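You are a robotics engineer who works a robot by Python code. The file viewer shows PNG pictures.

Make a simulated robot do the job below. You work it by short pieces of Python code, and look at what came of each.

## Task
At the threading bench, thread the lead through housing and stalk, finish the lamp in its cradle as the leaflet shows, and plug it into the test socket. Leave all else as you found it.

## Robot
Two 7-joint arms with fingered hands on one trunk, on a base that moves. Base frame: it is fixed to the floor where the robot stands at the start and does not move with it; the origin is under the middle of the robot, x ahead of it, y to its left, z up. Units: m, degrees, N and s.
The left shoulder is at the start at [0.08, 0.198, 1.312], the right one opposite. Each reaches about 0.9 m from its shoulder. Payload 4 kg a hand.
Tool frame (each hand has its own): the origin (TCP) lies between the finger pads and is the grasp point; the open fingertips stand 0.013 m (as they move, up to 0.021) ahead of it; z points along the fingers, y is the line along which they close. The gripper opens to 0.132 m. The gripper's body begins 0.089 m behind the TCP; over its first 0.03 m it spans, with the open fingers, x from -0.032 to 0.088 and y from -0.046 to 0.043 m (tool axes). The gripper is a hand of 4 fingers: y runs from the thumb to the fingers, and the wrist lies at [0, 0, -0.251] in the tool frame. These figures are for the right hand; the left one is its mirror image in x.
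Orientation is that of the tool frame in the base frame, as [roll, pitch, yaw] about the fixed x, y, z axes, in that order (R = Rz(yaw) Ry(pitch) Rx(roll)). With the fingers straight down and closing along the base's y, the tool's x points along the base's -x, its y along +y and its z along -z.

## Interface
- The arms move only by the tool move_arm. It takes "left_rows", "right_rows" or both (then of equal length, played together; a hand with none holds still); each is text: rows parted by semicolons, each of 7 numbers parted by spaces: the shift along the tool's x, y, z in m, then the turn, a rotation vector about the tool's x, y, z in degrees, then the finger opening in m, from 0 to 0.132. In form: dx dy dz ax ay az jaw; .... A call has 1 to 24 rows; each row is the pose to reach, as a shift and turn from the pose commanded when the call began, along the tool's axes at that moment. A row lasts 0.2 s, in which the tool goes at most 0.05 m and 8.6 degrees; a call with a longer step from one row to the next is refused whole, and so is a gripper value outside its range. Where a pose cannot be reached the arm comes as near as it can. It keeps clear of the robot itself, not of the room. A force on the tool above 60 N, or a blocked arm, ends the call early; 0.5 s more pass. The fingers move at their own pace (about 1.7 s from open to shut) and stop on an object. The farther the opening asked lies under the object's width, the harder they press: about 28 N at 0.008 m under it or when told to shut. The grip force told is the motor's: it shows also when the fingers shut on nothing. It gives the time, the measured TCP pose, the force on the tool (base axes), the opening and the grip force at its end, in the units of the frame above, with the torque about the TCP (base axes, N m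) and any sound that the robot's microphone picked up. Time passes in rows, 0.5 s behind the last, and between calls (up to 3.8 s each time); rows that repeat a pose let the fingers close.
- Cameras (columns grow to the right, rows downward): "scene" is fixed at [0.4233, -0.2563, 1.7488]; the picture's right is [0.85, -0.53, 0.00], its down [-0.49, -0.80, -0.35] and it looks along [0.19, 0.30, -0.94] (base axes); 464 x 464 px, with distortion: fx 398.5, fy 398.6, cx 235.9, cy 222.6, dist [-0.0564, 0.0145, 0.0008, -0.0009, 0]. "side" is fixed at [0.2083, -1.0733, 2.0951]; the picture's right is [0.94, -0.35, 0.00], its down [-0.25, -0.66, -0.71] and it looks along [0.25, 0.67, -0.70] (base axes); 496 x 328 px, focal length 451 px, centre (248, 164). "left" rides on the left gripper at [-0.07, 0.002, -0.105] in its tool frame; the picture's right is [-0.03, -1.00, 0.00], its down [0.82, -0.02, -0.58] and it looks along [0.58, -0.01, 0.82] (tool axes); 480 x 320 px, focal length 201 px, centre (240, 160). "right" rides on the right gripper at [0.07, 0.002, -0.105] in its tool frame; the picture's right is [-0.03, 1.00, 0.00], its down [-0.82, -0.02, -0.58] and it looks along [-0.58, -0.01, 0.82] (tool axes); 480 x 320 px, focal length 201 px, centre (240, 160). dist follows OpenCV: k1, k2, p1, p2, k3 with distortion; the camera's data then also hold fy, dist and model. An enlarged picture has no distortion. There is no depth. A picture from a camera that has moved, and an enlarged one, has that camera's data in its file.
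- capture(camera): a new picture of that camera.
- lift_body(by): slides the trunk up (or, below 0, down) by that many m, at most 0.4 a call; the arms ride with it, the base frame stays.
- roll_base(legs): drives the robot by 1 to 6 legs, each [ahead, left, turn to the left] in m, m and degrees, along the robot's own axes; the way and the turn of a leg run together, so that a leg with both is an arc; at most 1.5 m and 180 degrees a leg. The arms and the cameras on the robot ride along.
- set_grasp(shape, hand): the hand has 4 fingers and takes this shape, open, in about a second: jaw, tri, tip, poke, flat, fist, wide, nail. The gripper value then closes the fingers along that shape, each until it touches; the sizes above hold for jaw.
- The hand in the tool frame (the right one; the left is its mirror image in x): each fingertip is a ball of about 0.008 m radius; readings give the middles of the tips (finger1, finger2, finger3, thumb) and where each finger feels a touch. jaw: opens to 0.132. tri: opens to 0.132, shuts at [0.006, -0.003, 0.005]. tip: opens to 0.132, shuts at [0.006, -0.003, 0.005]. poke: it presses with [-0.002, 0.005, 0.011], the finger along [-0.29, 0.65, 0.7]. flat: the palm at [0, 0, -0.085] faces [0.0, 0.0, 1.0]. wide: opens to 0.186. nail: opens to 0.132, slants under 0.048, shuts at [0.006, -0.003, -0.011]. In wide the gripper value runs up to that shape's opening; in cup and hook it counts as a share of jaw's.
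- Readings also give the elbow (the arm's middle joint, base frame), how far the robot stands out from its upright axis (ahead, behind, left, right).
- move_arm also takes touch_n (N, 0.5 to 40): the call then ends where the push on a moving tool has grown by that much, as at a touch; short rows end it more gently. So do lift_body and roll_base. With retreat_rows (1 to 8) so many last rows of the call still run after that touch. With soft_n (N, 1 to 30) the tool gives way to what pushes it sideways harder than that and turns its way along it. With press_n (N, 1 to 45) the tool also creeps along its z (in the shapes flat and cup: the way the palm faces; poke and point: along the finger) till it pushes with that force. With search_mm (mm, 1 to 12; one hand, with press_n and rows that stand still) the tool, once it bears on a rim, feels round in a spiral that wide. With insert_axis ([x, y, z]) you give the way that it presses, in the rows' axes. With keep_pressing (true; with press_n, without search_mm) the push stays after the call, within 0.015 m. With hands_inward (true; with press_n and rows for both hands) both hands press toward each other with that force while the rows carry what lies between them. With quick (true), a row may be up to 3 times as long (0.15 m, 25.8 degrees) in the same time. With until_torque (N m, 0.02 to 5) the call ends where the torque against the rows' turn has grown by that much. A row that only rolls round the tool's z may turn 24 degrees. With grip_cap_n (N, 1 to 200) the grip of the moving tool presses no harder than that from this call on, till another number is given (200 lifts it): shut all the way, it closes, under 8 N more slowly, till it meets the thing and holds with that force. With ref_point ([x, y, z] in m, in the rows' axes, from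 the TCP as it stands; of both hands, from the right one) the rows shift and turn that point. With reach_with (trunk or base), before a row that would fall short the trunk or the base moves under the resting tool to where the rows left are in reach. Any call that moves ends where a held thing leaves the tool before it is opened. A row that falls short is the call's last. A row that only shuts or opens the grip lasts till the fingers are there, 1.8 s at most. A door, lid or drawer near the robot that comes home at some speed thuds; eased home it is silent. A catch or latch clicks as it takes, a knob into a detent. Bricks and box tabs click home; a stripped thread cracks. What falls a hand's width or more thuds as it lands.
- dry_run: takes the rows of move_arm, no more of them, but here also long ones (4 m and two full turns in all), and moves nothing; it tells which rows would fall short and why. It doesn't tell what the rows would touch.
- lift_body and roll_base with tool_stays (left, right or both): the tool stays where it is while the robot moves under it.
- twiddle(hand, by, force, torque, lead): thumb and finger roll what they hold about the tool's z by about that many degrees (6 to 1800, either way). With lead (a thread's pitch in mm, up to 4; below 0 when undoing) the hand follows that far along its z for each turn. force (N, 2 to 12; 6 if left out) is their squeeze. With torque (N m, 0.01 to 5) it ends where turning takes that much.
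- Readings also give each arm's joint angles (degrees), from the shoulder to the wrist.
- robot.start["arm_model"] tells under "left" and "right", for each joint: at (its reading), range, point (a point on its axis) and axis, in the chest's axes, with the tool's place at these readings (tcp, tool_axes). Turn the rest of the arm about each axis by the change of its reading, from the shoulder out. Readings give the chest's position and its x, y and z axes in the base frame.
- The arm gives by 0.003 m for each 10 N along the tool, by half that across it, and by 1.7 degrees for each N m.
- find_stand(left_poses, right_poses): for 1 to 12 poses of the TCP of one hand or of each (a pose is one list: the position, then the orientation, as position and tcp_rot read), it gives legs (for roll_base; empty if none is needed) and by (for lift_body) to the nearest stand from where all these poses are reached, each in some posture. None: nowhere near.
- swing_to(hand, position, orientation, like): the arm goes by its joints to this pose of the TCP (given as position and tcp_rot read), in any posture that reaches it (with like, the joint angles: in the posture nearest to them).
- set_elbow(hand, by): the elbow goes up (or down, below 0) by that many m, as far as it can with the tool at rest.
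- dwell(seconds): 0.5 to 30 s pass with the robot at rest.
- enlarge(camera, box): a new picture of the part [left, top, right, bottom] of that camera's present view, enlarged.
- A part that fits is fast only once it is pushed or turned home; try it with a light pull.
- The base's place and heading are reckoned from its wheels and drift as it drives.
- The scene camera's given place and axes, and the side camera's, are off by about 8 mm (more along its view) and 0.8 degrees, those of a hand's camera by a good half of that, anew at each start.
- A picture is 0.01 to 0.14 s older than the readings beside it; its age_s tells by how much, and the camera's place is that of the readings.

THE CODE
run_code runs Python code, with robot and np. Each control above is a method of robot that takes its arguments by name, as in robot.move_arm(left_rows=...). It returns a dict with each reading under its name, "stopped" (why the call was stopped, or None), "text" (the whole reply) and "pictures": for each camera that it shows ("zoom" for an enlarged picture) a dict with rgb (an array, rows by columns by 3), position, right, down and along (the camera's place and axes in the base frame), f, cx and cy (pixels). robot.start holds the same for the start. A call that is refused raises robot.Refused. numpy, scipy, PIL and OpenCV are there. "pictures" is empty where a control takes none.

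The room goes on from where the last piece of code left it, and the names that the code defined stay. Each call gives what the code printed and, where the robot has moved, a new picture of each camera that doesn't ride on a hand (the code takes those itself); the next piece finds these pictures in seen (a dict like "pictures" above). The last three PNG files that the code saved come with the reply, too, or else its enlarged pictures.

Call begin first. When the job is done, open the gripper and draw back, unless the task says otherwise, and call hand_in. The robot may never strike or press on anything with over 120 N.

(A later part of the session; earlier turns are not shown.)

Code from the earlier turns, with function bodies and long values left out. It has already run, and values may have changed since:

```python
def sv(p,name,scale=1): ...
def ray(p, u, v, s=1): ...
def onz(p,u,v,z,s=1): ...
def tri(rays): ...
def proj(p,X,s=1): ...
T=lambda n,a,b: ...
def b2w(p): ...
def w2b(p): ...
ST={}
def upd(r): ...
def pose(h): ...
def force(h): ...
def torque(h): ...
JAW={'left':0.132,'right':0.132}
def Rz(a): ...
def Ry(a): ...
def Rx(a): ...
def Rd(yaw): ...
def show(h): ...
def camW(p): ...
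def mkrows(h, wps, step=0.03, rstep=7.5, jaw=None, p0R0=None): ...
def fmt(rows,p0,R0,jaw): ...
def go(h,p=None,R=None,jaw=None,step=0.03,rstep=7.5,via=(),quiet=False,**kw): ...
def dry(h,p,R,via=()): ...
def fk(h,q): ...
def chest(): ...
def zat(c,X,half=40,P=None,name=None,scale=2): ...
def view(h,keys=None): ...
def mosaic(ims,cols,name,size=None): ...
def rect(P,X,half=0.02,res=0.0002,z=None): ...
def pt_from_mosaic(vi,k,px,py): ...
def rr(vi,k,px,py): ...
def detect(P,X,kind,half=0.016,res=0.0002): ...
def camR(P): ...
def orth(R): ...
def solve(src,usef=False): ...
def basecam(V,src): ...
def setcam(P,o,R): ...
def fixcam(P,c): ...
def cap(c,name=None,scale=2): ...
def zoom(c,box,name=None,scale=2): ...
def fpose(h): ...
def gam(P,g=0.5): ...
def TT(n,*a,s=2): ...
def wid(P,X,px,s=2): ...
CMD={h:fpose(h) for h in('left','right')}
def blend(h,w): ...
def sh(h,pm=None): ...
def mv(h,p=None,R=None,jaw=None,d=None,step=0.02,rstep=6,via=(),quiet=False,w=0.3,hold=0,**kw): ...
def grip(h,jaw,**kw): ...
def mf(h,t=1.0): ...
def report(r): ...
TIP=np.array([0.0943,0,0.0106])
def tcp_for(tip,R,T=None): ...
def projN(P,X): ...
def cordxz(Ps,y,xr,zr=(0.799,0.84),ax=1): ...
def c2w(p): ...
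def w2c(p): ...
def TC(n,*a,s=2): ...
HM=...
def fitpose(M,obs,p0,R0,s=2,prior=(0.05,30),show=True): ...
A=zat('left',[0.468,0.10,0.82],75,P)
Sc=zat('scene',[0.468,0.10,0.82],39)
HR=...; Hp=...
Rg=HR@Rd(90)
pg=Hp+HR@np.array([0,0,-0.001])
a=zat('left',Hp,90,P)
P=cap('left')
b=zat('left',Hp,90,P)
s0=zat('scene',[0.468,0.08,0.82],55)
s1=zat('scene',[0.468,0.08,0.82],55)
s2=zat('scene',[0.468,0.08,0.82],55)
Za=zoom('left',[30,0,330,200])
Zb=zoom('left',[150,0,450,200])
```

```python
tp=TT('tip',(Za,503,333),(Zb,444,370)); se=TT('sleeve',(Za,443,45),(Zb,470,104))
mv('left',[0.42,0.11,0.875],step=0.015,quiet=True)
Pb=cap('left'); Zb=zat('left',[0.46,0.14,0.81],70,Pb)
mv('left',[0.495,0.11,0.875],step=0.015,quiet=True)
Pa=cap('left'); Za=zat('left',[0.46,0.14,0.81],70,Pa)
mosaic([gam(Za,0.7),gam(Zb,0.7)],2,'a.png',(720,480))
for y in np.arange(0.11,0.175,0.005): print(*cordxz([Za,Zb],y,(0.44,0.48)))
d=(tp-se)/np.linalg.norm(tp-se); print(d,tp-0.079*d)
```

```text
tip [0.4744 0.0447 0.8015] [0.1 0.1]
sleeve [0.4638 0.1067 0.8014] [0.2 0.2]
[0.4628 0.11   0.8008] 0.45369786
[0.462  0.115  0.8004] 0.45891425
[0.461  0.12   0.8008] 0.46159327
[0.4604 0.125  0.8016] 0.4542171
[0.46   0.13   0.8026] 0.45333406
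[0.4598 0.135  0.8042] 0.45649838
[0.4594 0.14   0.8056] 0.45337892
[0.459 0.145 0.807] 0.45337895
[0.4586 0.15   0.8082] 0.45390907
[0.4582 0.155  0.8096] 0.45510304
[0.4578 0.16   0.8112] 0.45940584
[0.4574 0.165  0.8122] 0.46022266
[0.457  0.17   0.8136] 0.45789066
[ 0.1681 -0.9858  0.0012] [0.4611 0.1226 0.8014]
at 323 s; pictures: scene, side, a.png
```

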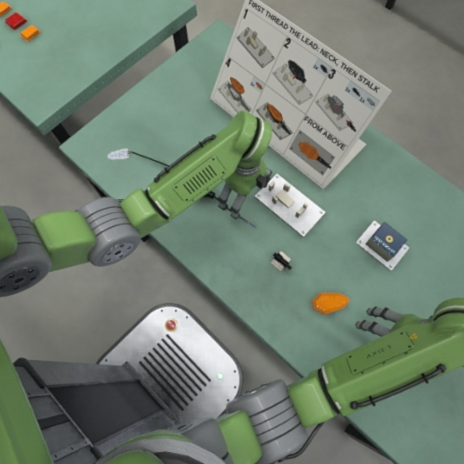

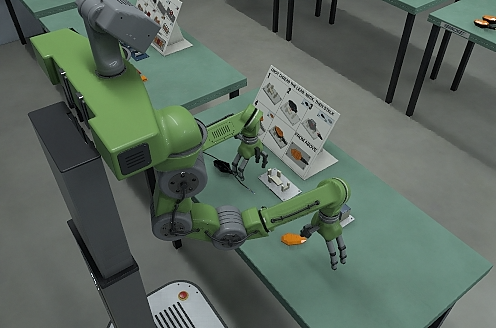

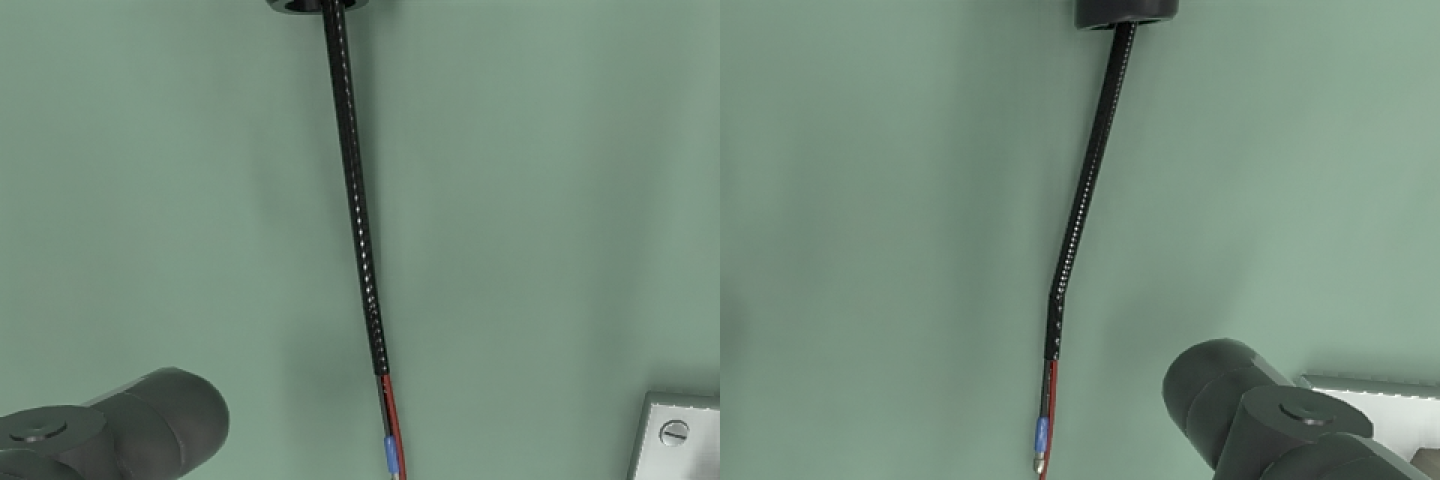

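```python
R4=Rd(95.5); FP=np.array([0.018,0,0.0125])
pt4=tcp_for([0.4614,0.1196,0.8025],R4,FP)
mv('left',pt4+[0,0,0.03],R4,jaw=0.016,step=0.012,quiet=True)
mv('left',pt4+[0,0,0.002],R4,step=0.005)
P=cap('left'); a=zat('left',P['tool'][0]+[0,-0.02,-0.008],70,P)
r=mv('left',press_n=4,hold=4)
r=mv('left',jaw=0.0,press_n=4,hold=10,grip_cap_n=15); print(ST['left_fingertips'])
P=cap('left'); b=zat('left',P['tool'][0]+[0,-0.02,-0.008],70,P)
mv('left',d=[0,0,0.014],step=0.003); print(ST['left_fingertips'])
P=cap('left'); c=zat('left',P['tool'][0]+[0,-0.02,-0.008],70,P)
mosaic([gam(a,0.7),gam(b,0.7),gam(c,0.7)],3,'a.png')
```

```text
left p [0.4599 0.1377 0.8167] z [-0.005  0.001 -1.   ] x [ 0.091 -0.996 -0.001] gap 0.0161 gf 0.0 F [0.1 0.9 1.4] q [-9, -8, 32, 73, 138, 121, -27]
  > left_touch: [[-0.0171, 0.0143, 0.014], [0.019, 0.015, 0.0147], [0.0208, -0.0141, 0.0144], [-0.0179, -0.0179, 0.0133]]
left p [0.4593 0.1371 0.814 ] z [-0.003  0.004 -1.   ] x [ 0.091 -0.996 -0.004] gap 0.0168 gf 0.1 F [-1.2  2.   4. ] q [-9, -7, 32, 73, 138, 120, -26]
left p [0.4608 0.1371 0.8166] z [-0.001 -0.    -1.   ] x [ 0.092 -0.996  0.   ] gap 0.0 gf 15.3 F [ 1.4 -0.8  5. ] q [-9, -7, 32, 73, 138, 120, -27]
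[[-0.0176, 0.0058, 0.0056], [0.0185, 0.0022, 0.0046], [0.0181, -0.0048, 0.0053], [-0.0192, -0.0048, 0.0063]]
left p [0.4604 0.137  0.8276] z [-0.004  0.002 -1.   ] x [ 0.091 -0.996 -0.002] gap 0.0 gf 14.7 F [-0.8  0.5  0.1] q [-9, -8, 34, 74, 136, 124, -28]
[[-0.0176, 0.0058, 0.0056], [0.0174, 0.0029, 0.0054], [0.0181, -0.0048, 0.0053], [-0.0192, -0.0048, 0.0063]]
at 332 s; pictures: scene, side, a.png
```

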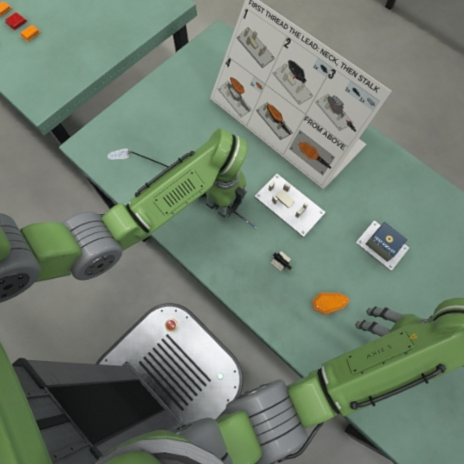

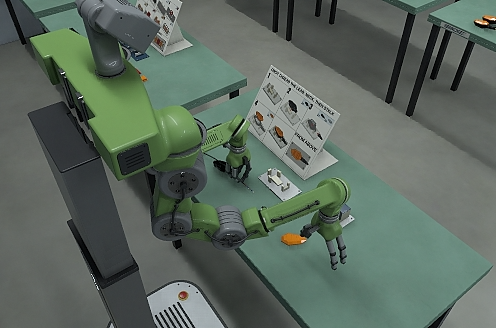

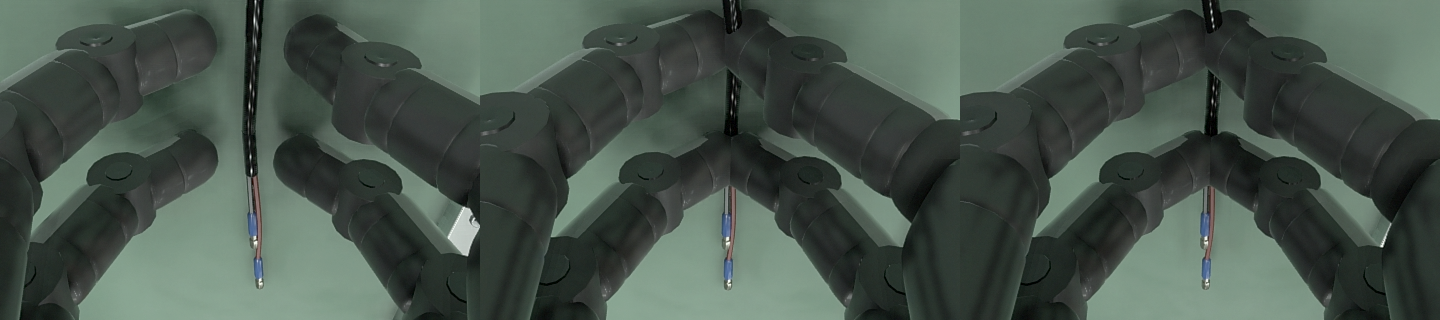

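```python
P=cap('left'); A=zat('left',P['tool'][0]+P['tool'][1]@TIP,27,P)
def findtip(Z):  # lowest bright/non-green pixel blob along the plug
    return None
SM=np.array([0.4511,-0.0319,0.8136]); SD=np.array([0.0022,-0.0563,-0.0037]); SD/=np.linalg.norm(SD)
R5=Rz(2.2)@Rx(3.76)@Rd(90); TIP=np.array([0.0943,0,0.0125])
mv('left',tcp_for(SM-0.014*SD,R5),R5,step=0.004,w=0.2)
P=cap('left'); A=zat('left',SM-0.007*SD,27,P); sv(gam(A,0.7),'a.png',2)
Sc=zat('scene',SM-0.02*SD,39); sv(gam(Sc,0.7),'b.png',2)
```

```text
left p [0.446  0.0756 0.8313] z [-0.003  0.068 -0.998] x [ 0.047 -0.997 -0.068] gap 0.0 gf 14.9 F [-0.2  1.1  0.7] q [-20, -7, 34, 73, 131, 126, -21]
at 336 s; pictures: scene, side, a.png, b.png
```

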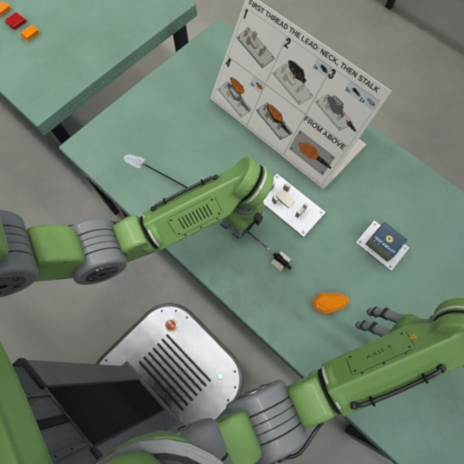

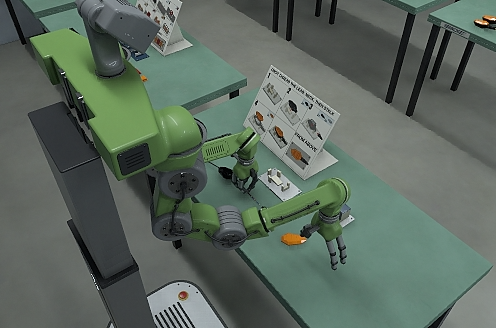

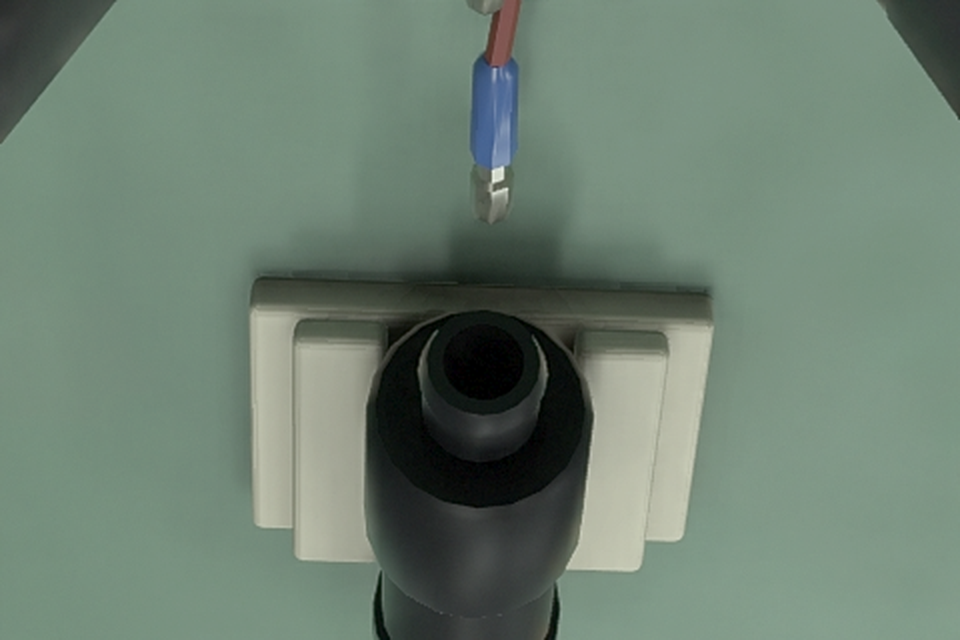

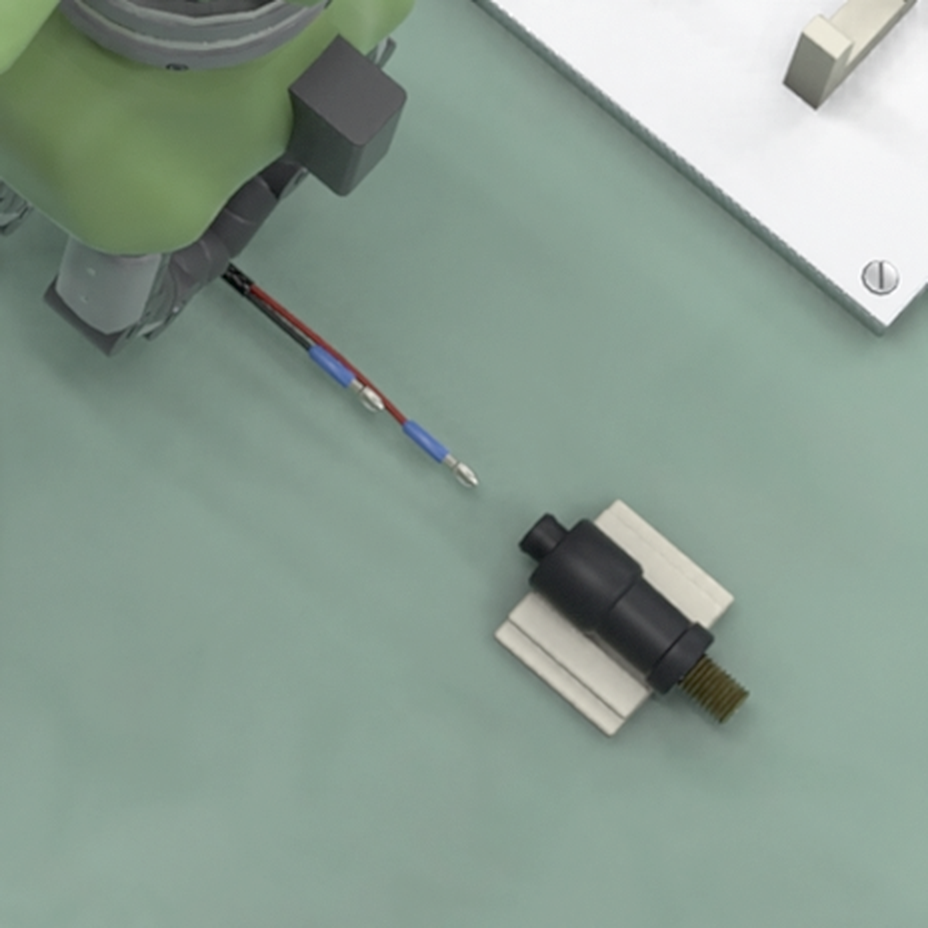

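```python
tp=TT('tip',(A,491,219),(Sc,477,485)); b1=TT('blue1',(A,497,60),(Sc,406,424)); m=TT('mouth',(A,483,362),(Sc,533,530))
pt,Rt=P['tool']; print(Rt.T@(tp-pt),Rt.T@(b1-pt))
e=m-tp; print('along',e@SD,'lat',e-(e@SD)*SD)
A2=zat('left',tp+[0,0.025,0],30,P); sv(gam(A2,0.7),'a.png',1.5)
```

```text
tip [ 0.4513 -0.0167  0.8108] [0.1 0.1]
blue1 [0.4505 0.0027 0.812 ] [0.1 0.1]
mouth [ 0.4517 -0.0318  0.8128] [0.2 0.2]
[ 0.0936 -0.001   0.0141] [ 0.0741 -0.0011  0.0142]
along 0.01497683902797414 lat [-0.0002 -0.0002  0.0029]
at 336 s; pictures: a.png
```

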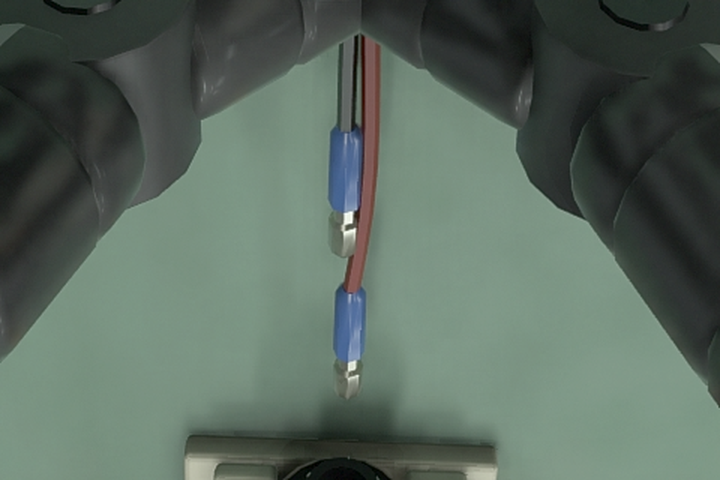

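```python
mv('left',d=np.array([-0.0002,0,0.003])+0.013*SD,step=0.003,w=0)
P=cap('left'); A=zat('left',SM,27,P); sv(gam(A,0.7),'a.png',2)
Sc=zat('scene',SM-0.02*SD,39); sv(gam(Sc['rgb'][150:400,150:400],0.7),'b.png',2)
```

```text
left p [0.4463 0.0619 0.8334] z [-0.003  0.068 -0.998] x [ 0.039 -0.997 -0.068] gap 0.0 gf 15.2 F [ 0.1 -0.2  0. ] q [-22, -6, 34, 72, 131, 126, -20]
at 337 s; pictures: scene, side, a.png, b.png
```

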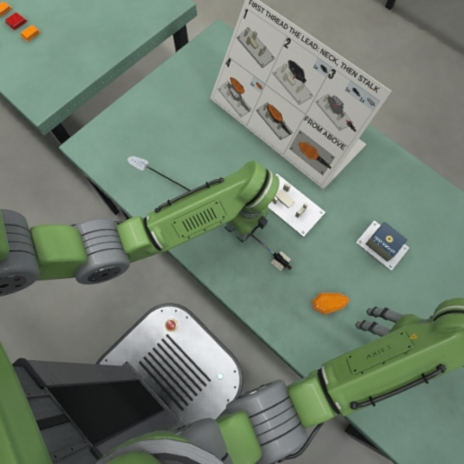

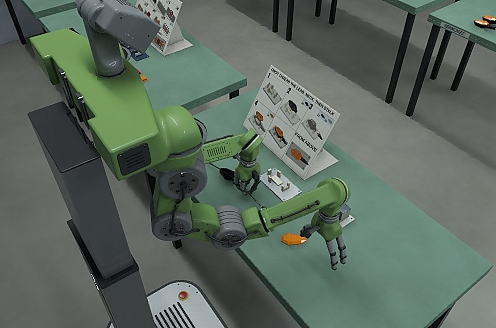

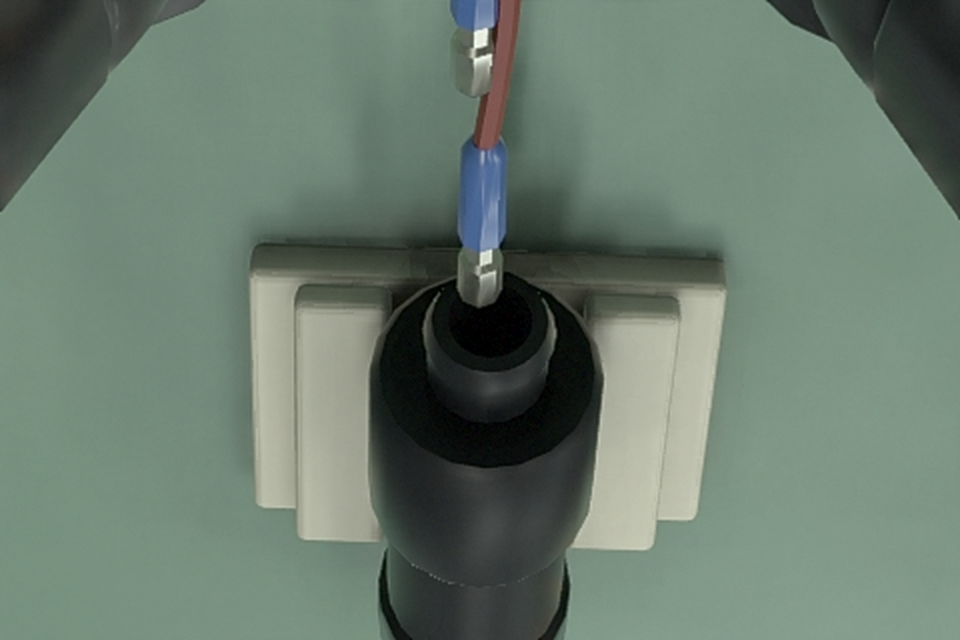

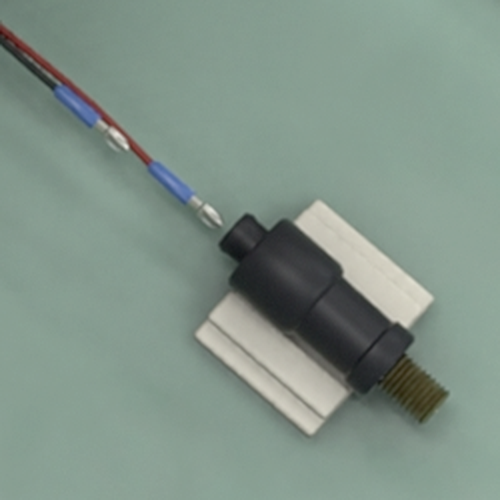

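```python
mv('left',d=[0.0008,0,0.0003],w=0,quiet=True)
ims=[];ims2=[]
for dl in (0.008,0.014):
    mv('left',d=dl*SD,step=0.002,w=0)
    P=cap('left'); ims.append(gam(zat('left',SM,27,P),0.7)); ims2.append(gam(zat('scene',SM-0.0*SD,39),0.7)[110:400,110:400])
mosaic(ims,2,'a.png'); mosaic(ims2,2,'b.png')
```

```text
left p [0.4484 0.0538 0.8335] z [-0.002  0.068 -0.998] x [ 0.039 -0.997 -0.068] gap 0.0 gf 15.0 F [-0.1 -0.2 -0.5] q [-23, -5, 33, 71, 131, 126, -19]
left p [0.4491 0.0414 0.8316] z [-0.003  0.068 -0.998] x [ 0.039 -0.997 -0.068] gap 0.0 gf 15.1 F [ 0.  -0.2  0.7] q [-25, -3, 32, 70, 132, 126, -17]
at 340 s; pictures: scene, side, a.png, b.png
```

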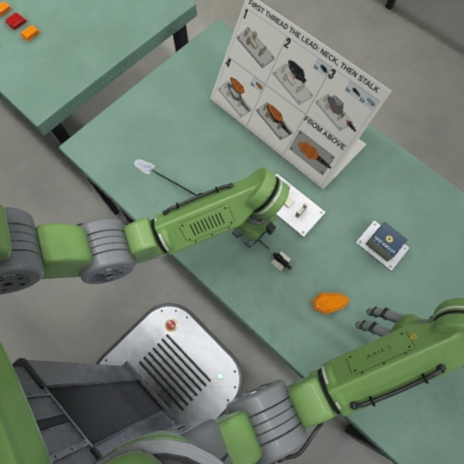

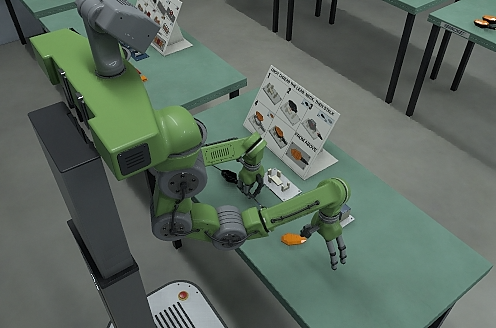

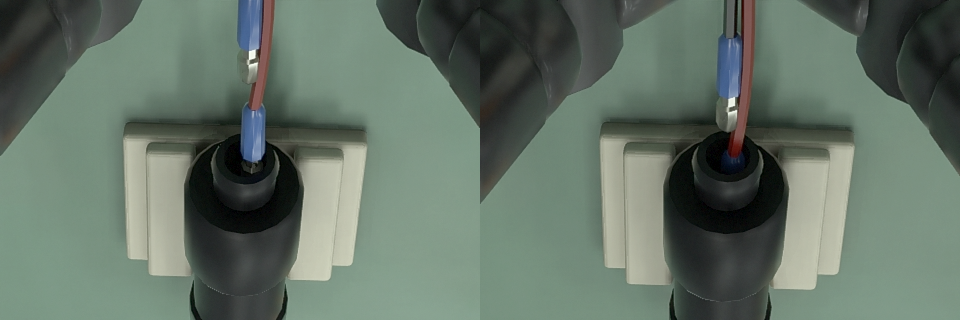

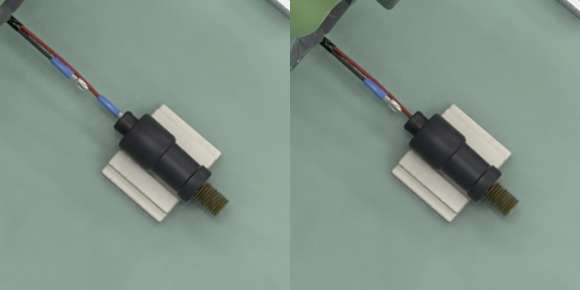

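```python
mv('left',d=[-0.0007,0,0.0],w=0,quiet=True)
ims=[];ims2=[]
for dl in (0.014,0.015,0.014):
    mv('left',d=dl*SD,step=0.002,w=0)
    P=cap('left'); ims.append(gam(zat('left',SM+0.015*SD,40,P),0.7)); ims2.append(gam(zat('scene',SM-0.0*SD,39),0.7)[130:420,130:420])
mosaic(ims,3,'a.png'); mosaic(ims2,3,'b.png')
```

```text
left p [0.448  0.0271 0.8318] z [-0.002  0.068 -0.998] x [ 0.039 -0.997 -0.068] gap 0.0 gf 15.3 F [-0.2  0.3 -0.2] q [-27, -2, 32, 69, 132, 125, -15]
left p [0.4485 0.012  0.8297] z [-0.003  0.068 -0.998] x [ 0.039 -0.997 -0.068] gap 0.0 gf 14.9 F [-0.6 -0.  -1.3] q [-28, 0, 30, 68, 132, 125, -13]
left p [ 0.4496 -0.0031  0.829 ] z [-0.002  0.068 -0.998] x [ 0.039 -0.997 -0.068] gap 0.0 gf 14.8 F [0.7 0.3 0.4] q [-30, 1, 29, 66, 133, 124, -11]
at 347 s; pictures: scene, side, a.png, b.png
```

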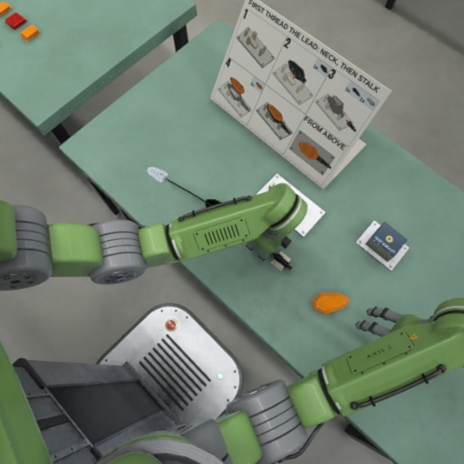

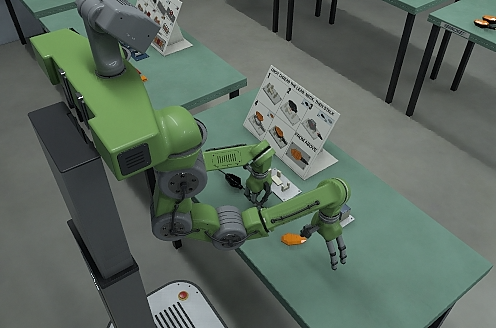

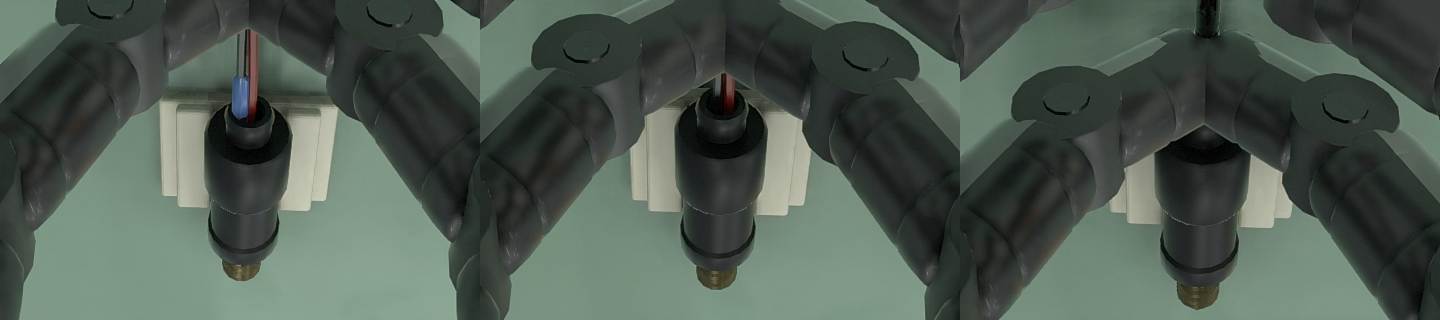

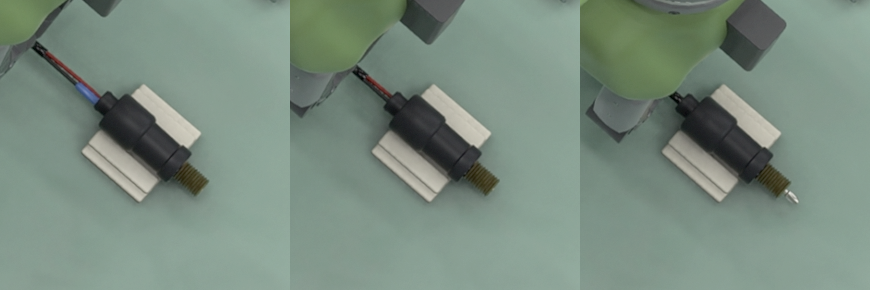

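```python
grip('left',0.012,hold=3)
mv('left',d=[0,0,0.045],step=0.008,quiet=True)
mv('left',[0.41,0.03,0.875],Rd(92),jaw=0.1,step=0.015,quiet=True)
Pb=cap('left'); Zb=zat('left',[0.45,0.03,0.81],90,Pb)
mv('left',[0.49,0.03,0.875],step=0.015,quiet=True)
Pa=cap('left'); Za=zat('left',[0.45,0.03,0.81],90,Pa)
mosaic([gam(Za,0.7),gam(Zb,0.7)],2,'a.png',(720,480))
for y in np.arange(-0.025,0.085,0.01): print(*cordxz([Za,Zb],y,(0.43,0.47)))
mv('left',[0.42,0.36,0.90],step=0.025,quiet=True)
Sc=zoom('scene',[140,150,320,300],'b.png')
```

```text
left p [ 0.4492 -0.0029  0.8288] z [-0.003  0.068 -0.998] x [ 0.039 -0.997 -0.068] gap 0.0119 gf 0.1 F [-1.  -0.4  0. ] q [-30, 1, 29, 66, 133, 124, -11]
[ 0.4608 -0.025   0.8216] 0.3073019
[ 0.45   -0.015   0.8124] 0.4402305
[ 0.449  -0.005   0.8122] 0.45920163
[0.448  0.005  0.8118] 0.45912987
[0.4468 0.015  0.8116] 0.45235366
[0.446  0.025  0.8118] 0.46143287
[0.445  0.035  0.8126] 0.46174064
[0.4442 0.045  0.8132] 0.46011448
[0.4434 0.055  0.814 ] 0.45611054
[0.4422 0.065  0.8146] 0.4609295
[0.4416 0.075  0.8156] 0.4548406
[0.4408 0.085  0.8158] 0.29320112
at 356 s; pictures: scene, side, a.png, b.png
```

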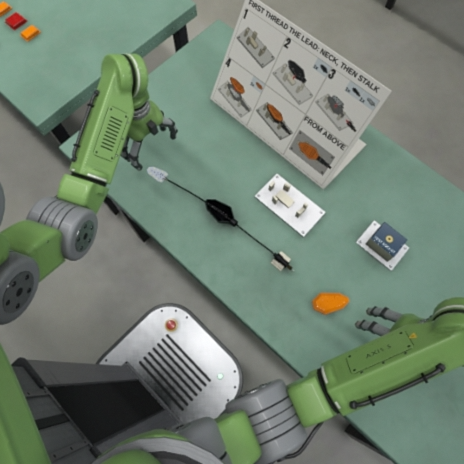

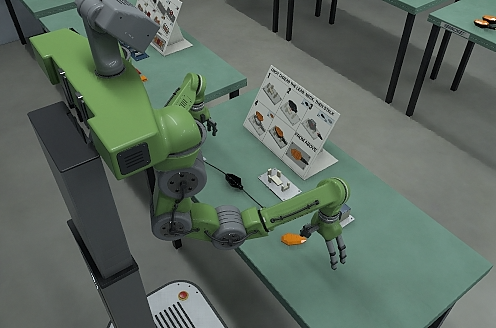

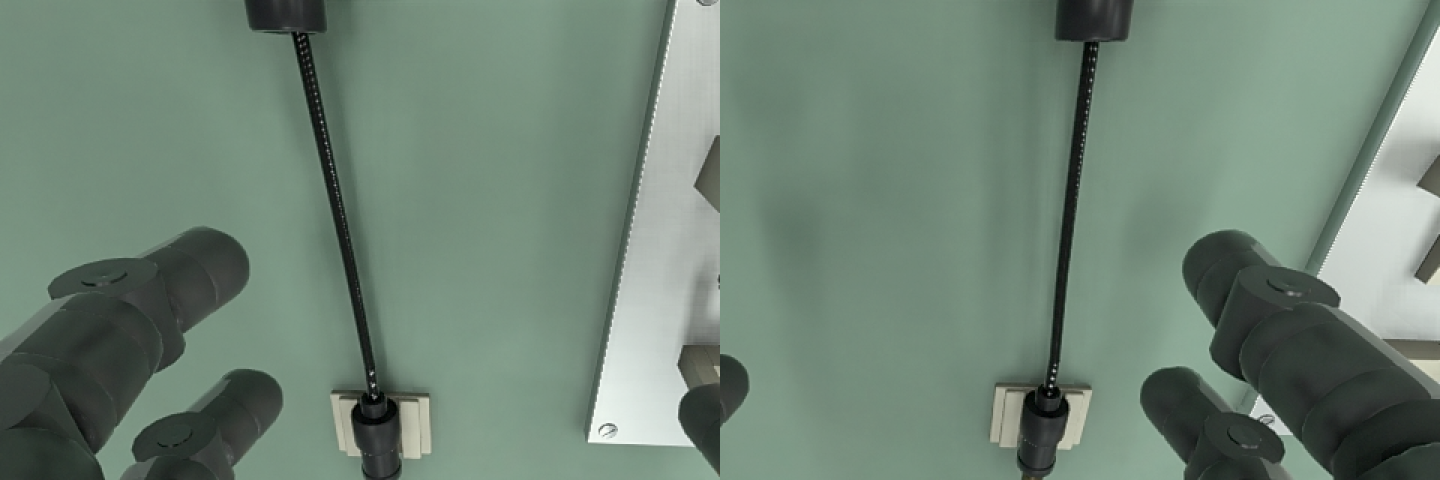

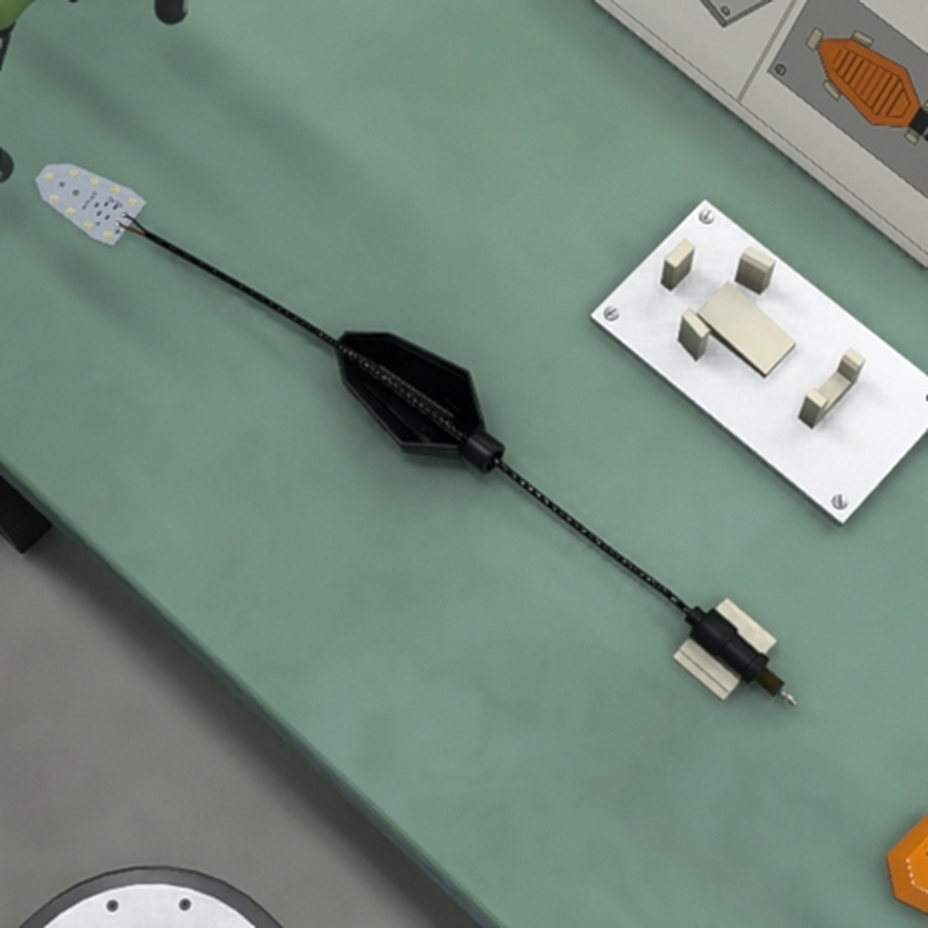

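```python
mv('left',[0.37,0.25,0.885],Rd(100),step=0.02,quiet=True)
Pb=cap('left'); Zb=zat('left',[0.42,0.27,0.805],90,Pb)
mv('left',[0.455,0.25,0.885],step=0.015,quiet=True)
Pa=cap('left'); Za=zat('left',[0.42,0.27,0.805],90,Pa)
mosaic([gam(Za,0.7),gam(Zb,0.7)],2,'a.png',(720,480))
for y in np.arange(0.22,0.315,0.01): print(*cordxz([Za,Zb],y,(0.38,0.45)))
CMD['right']=fpose('right')
mv('right',[0.47,-0.2,0.92],Rd(45),jaw=0.04,step=0.02,quiet=True)
mv('right',[0.453,-0.065,0.87],Rz(2.2)@Rx(4.5)@Rd(90),step=0.015)
P=cap('right'); A=zat('right',[0.452,-0.06,0.812],50,P); sv(gam(A,0.7),'b.png',2)
```

```text
[0.4236 0.22   0.819 ] 0.45868617
[0.4222 0.23   0.816 ] 0.46409535
[0.4206 0.24   0.8148] 0.45087826
[0.419  0.25   0.8132] 0.4587131
[0.4176 0.26   0.8106] 0.4549381
[0.4158 0.27   0.809 ] 0.44978216
[0.414 0.28  0.807] 0.44815916
[0.4124 0.29   0.805 ] 0.45418605
[0.4108 0.3    0.8024] 0.45095408
[0.4086 0.31   0.8012] 0.46842697
right p [ 0.4529 -0.0659  0.8718] z [-0.004  0.074 -0.997] x [ 0.037 -0.997 -0.074] gap 0.039 gf 0.0 F [ 0.6  0.9 -0.2] q [-16, -16, 53, 64, 139, 125, -29]
at 364 s; pictures: scene, side, a.png, b.png
```

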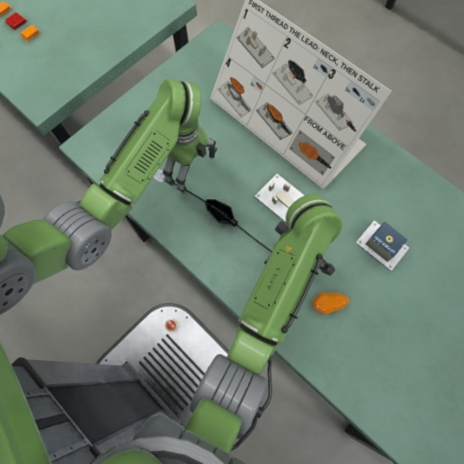

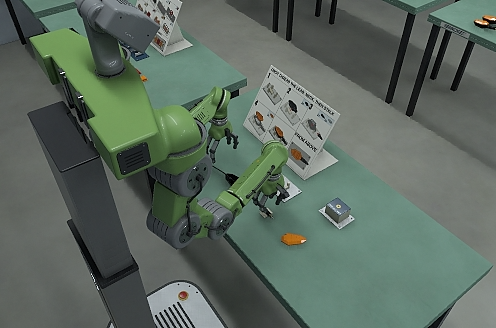

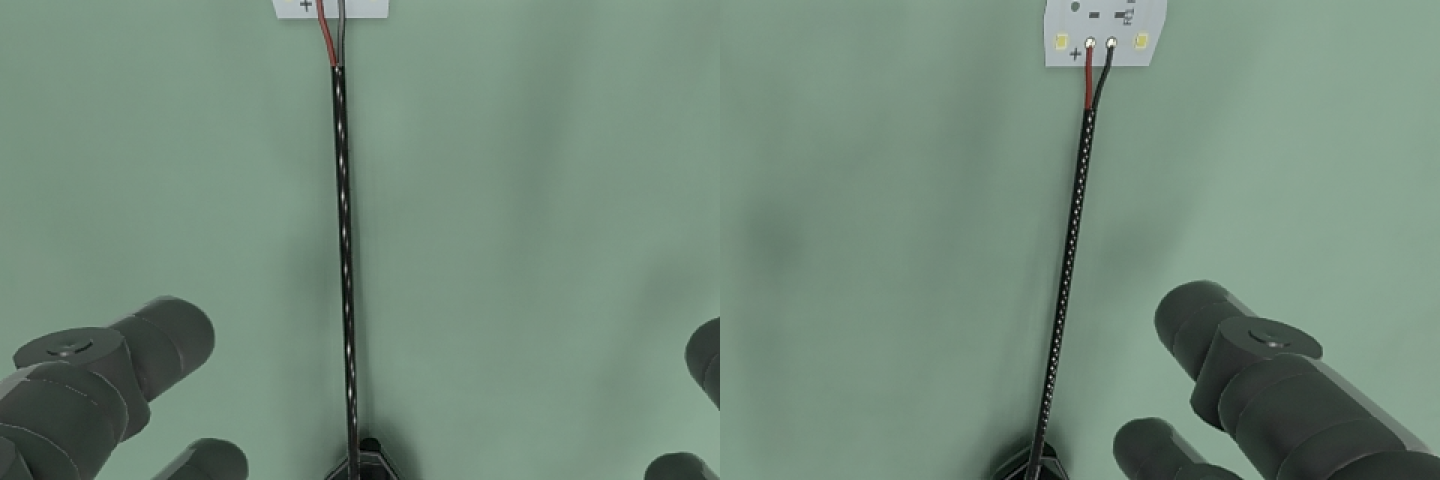

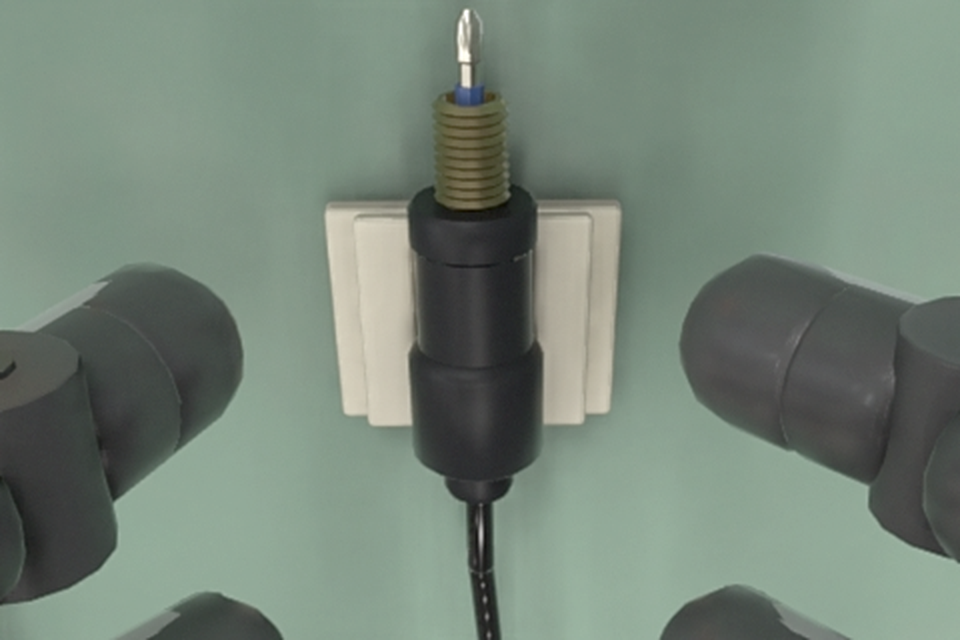

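```python
print(onz(A,470,98,0.810,2),onz(A,477,400,0.8126,2))
R6=Rz(2.2)@Rx(6.5)@Rd(90); RP=np.array([-0.018,0,0.005])
p6=tcp_for([0.4519,-0.047,0.8152],R6,RP); print(p6)
mv('right',p6+[0,0,0.01],R6,jaw=0.028,step=0.008,w=0.5)
mv('right',p6,R6,step=0.003)
P=cap('right'); a=zat('right',[0.452,-0.06,0.812],60,P)
r=grip('right',0.0,hold=8,grip_cap_n=6); print(ST['right_fingertips'])
P=cap('right'); b=zat('right',[0.452,-0.06,0.812],60,P)
mosaic([gam(a,0.7),gam(b,0.7)],2,'a.png',(720,480))
```

```text
[ 0.4535 -0.0887  0.81  ] [ 0.4523 -0.0481  0.8126]
[ 0.4526 -0.0654  0.8181]
right p [ 0.4531 -0.0659  0.8272] z [-0.008  0.113 -0.994] x [ 0.036 -0.993 -0.113] gap 0.027 gf 0.0 F [-0.1 -0.2 -0.4] q [-15, -13, 46, 63, 147, 116, -25]
right p [ 0.4519 -0.0652  0.8185] z [-0.006  0.114 -0.993] x [ 0.038 -0.993 -0.114] gap 0.027 gf 0.1 F [ 0.2  0.9 -0.4] q [-15, -13, 44, 63, 148, 114, -24]
  > right_touch: [[0.0189, 0.0051, 0.0037], [-0.0161, 0.0154, 0.0143], [-0.0204, -0.0166, 0.0137], [0.0173, -0.0041, 0.0033]]
right p [ 0.4525 -0.0654  0.8187] z [-0.006  0.115 -0.993] x [ 0.036 -0.993 -0.115] gap 0.0102 gf 6.2 F [ 0.7 -0.3  1.6] q [-15, -13, 44, 63, 148, 114, -24]
[[0.0177, 0.0114, 0.0048], [-0.0184, 0.0159, 0.0053], [-0.0179, -0.0186, 0.006], [0.0181, -0.0104, 0.0049]]
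at 370 s; pictures: scene, side, a.png
```

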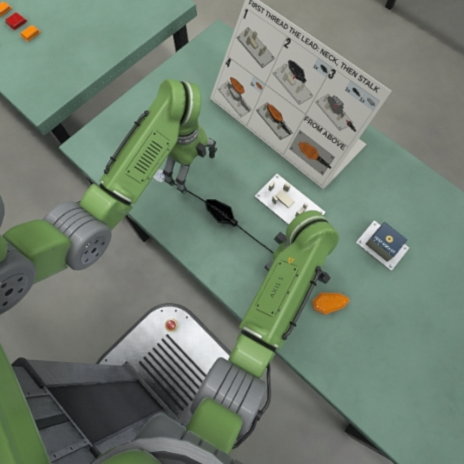

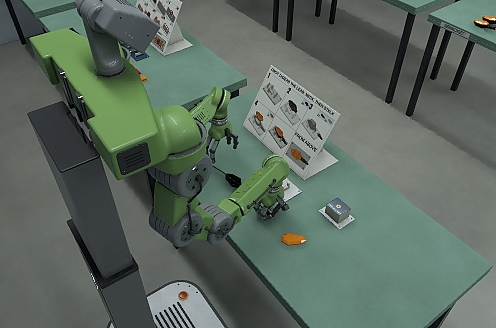

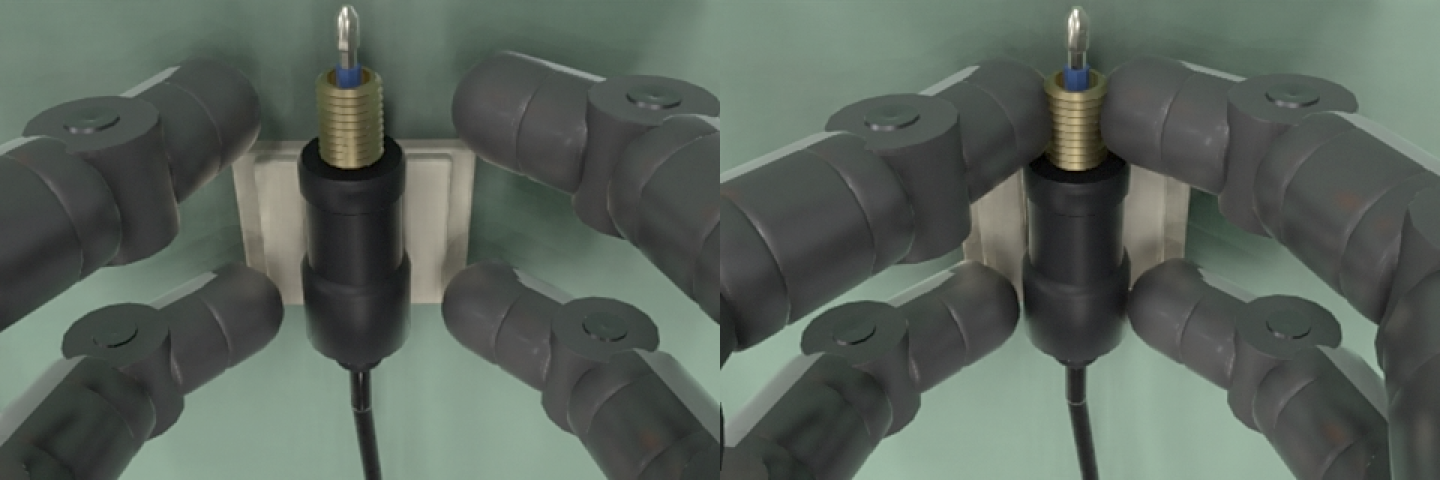

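```python
grip('right',0.026,hold=2,quiet=True)
R6=Rz(2.2)@Rx(5.0)@Rd(90)
p6=tcp_for([0.4521,-0.0468,0.8162],R6,RP)
mv('right',p6,R6,step=0.003,w=0)
r=grip('right',0.0,hold=8,grip_cap_n=6); print(ST['right_fingertips'])
r=grip('right',0.0,hold=4,grip_cap_n=14); print(ST['right_fingertips'])
P=cap('right'); a=zat('right',[0.452,-0.06,0.812],60,P)
mv('right',d=[0,0.0,0.006],step=0.002,w=0); print(ST['right_fingertips'])
P=cap('right'); b=zat('right',[0.452,-0.06,0.818],60,P)
mosaic([gam(a,0.7),gam(b,0.7)],2,'a.png',(720,480))
```

```text
right p [ 0.4525 -0.0652  0.8198] z [ 0.002  0.091 -0.996] x [ 0.037 -0.995 -0.09 ] gap 0.0259 gf 0.0 F [ 0.  -0.3 -0.3] q [-16, -13, 45, 63, 147, 114, -23]
  > right_touch: [[0.0184, 0.0061, 0.0059], [-0.0158, 0.0149, 0.0138], [-0.0213, -0.0175, 0.0144], [0.0181, -0.0024, 0.0069]]
right p [ 0.4526 -0.0653  0.8198] z [ 0.003  0.091 -0.996] x [ 0.036 -0.995 -0.091] gap 0.0104 gf 6.2 F [ 0.1 -0.   0.3] q [-16, -13, 45, 63, 147, 114, -23]
[[0.0179, 0.0123, 0.0039], [-0.0175, 0.0169, 0.0065], [-0.0177, -0.0179, 0.0062], [0.0178, -0.0083, 0.0038]]
  > right_touch: [[0.0192, 0.0062, 0.0063], [-0.0159, 0.0145, 0.0141], [-0.0208, -0.0174, 0.015], [0.0186, -0.0031, 0.007]]
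right p [ 0.4526 -0.0653  0.8199] z [ 0.002  0.09  -0.996] x [ 0.036 -0.995 -0.09 ] gap 0.0097 gf 14.0 F [-1.1 -0.2  1. ] q [-16, -13, 45, 63, 147, 114, -23]
[[0.0181, 0.0106, 0.0047], [-0.0177, 0.0164, 0.0058], [-0.0177, -0.0179, 0.0062], [0.0181, -0.0073, 0.0037]]
  > right_touch: [-, [-0.0182, 0.0069, 0.0081], [-0.0176, -0.0072, 0.0071], -]
right p [ 0.4526 -0.0643  0.8263] z [ 0.002  0.091 -0.996] x [ 0.038 -0.995 -0.091] gap 0.0077 gf 14.2 F [ 0.3 -0.6  0.5] q [-16, -13, 46, 63, 146, 115, -23]
[[0.0179, 0.0061, 0.0022], [-0.0181, 0.0104, 0.0036], [-0.018, -0.012, 0.0039], [0.0175, -0.0035, 0.0032]]
at 377 s; pictures: scene, side, a.png
```

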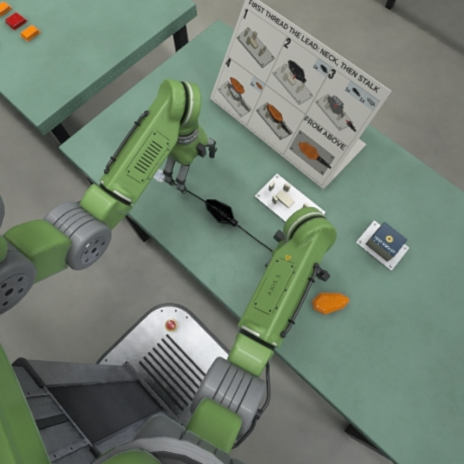

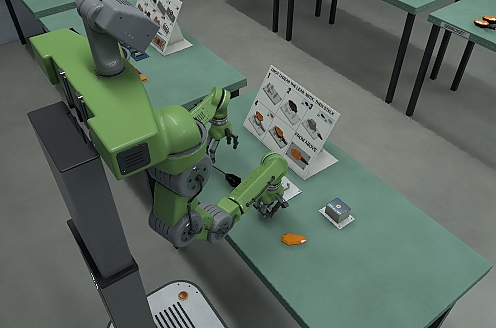

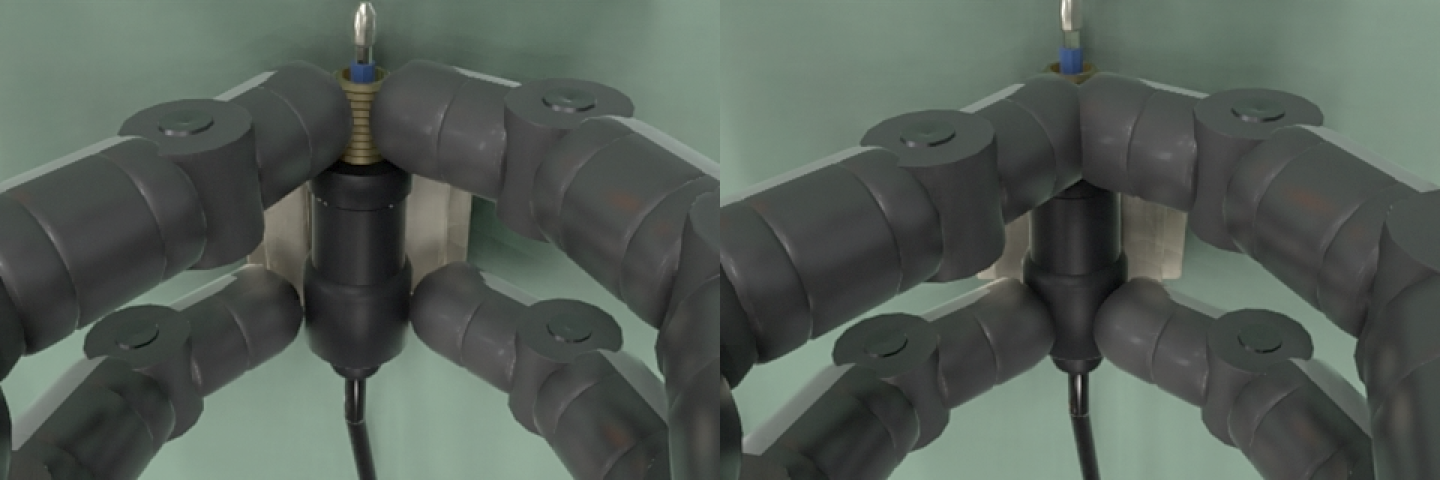

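```python
grip('right',0.03,hold=2,quiet=True)
mv('right',d=[0,0,0.055],step=0.01,quiet=True)
r=upd(robot.set_grasp(shape='nail',hand='right')); JAW['right']=0.132; report(r)
grip('right',0.03,hold=3); print(ST['right_fingertips'])
P=cap('right'); A=zat('right',P['tool'][0]+P['tool'][1]@[0,0,-0.01],75,P); sv(gam(A,0.6),'a.png',2)
Pl=cap('left'); Z=zat('left',P['tool'][0]+P['tool'][1]@[-0.018,0,-0.01],27,Pl); sv(gam(Z,0.6),'b.png',2)
```

```text
right p [ 0.4522 -0.0658  0.8808] z [ 0.003  0.091 -0.996] x [ 0.038 -0.995 -0.091] gap 0.0299 gf 0.1 F [ 0.7  0.4 -0.2] q [-16, -17, 54, 65, 139, 127, -30]
[[0.0183, 0.0226, -0.0112], [-0.0178, 0.0228, -0.0116], [-0.0183, -0.0235, -0.011], [0.0177, -0.0234, -0.0111]]
at 384 s; pictures: scene, side, a.png, b.png
```

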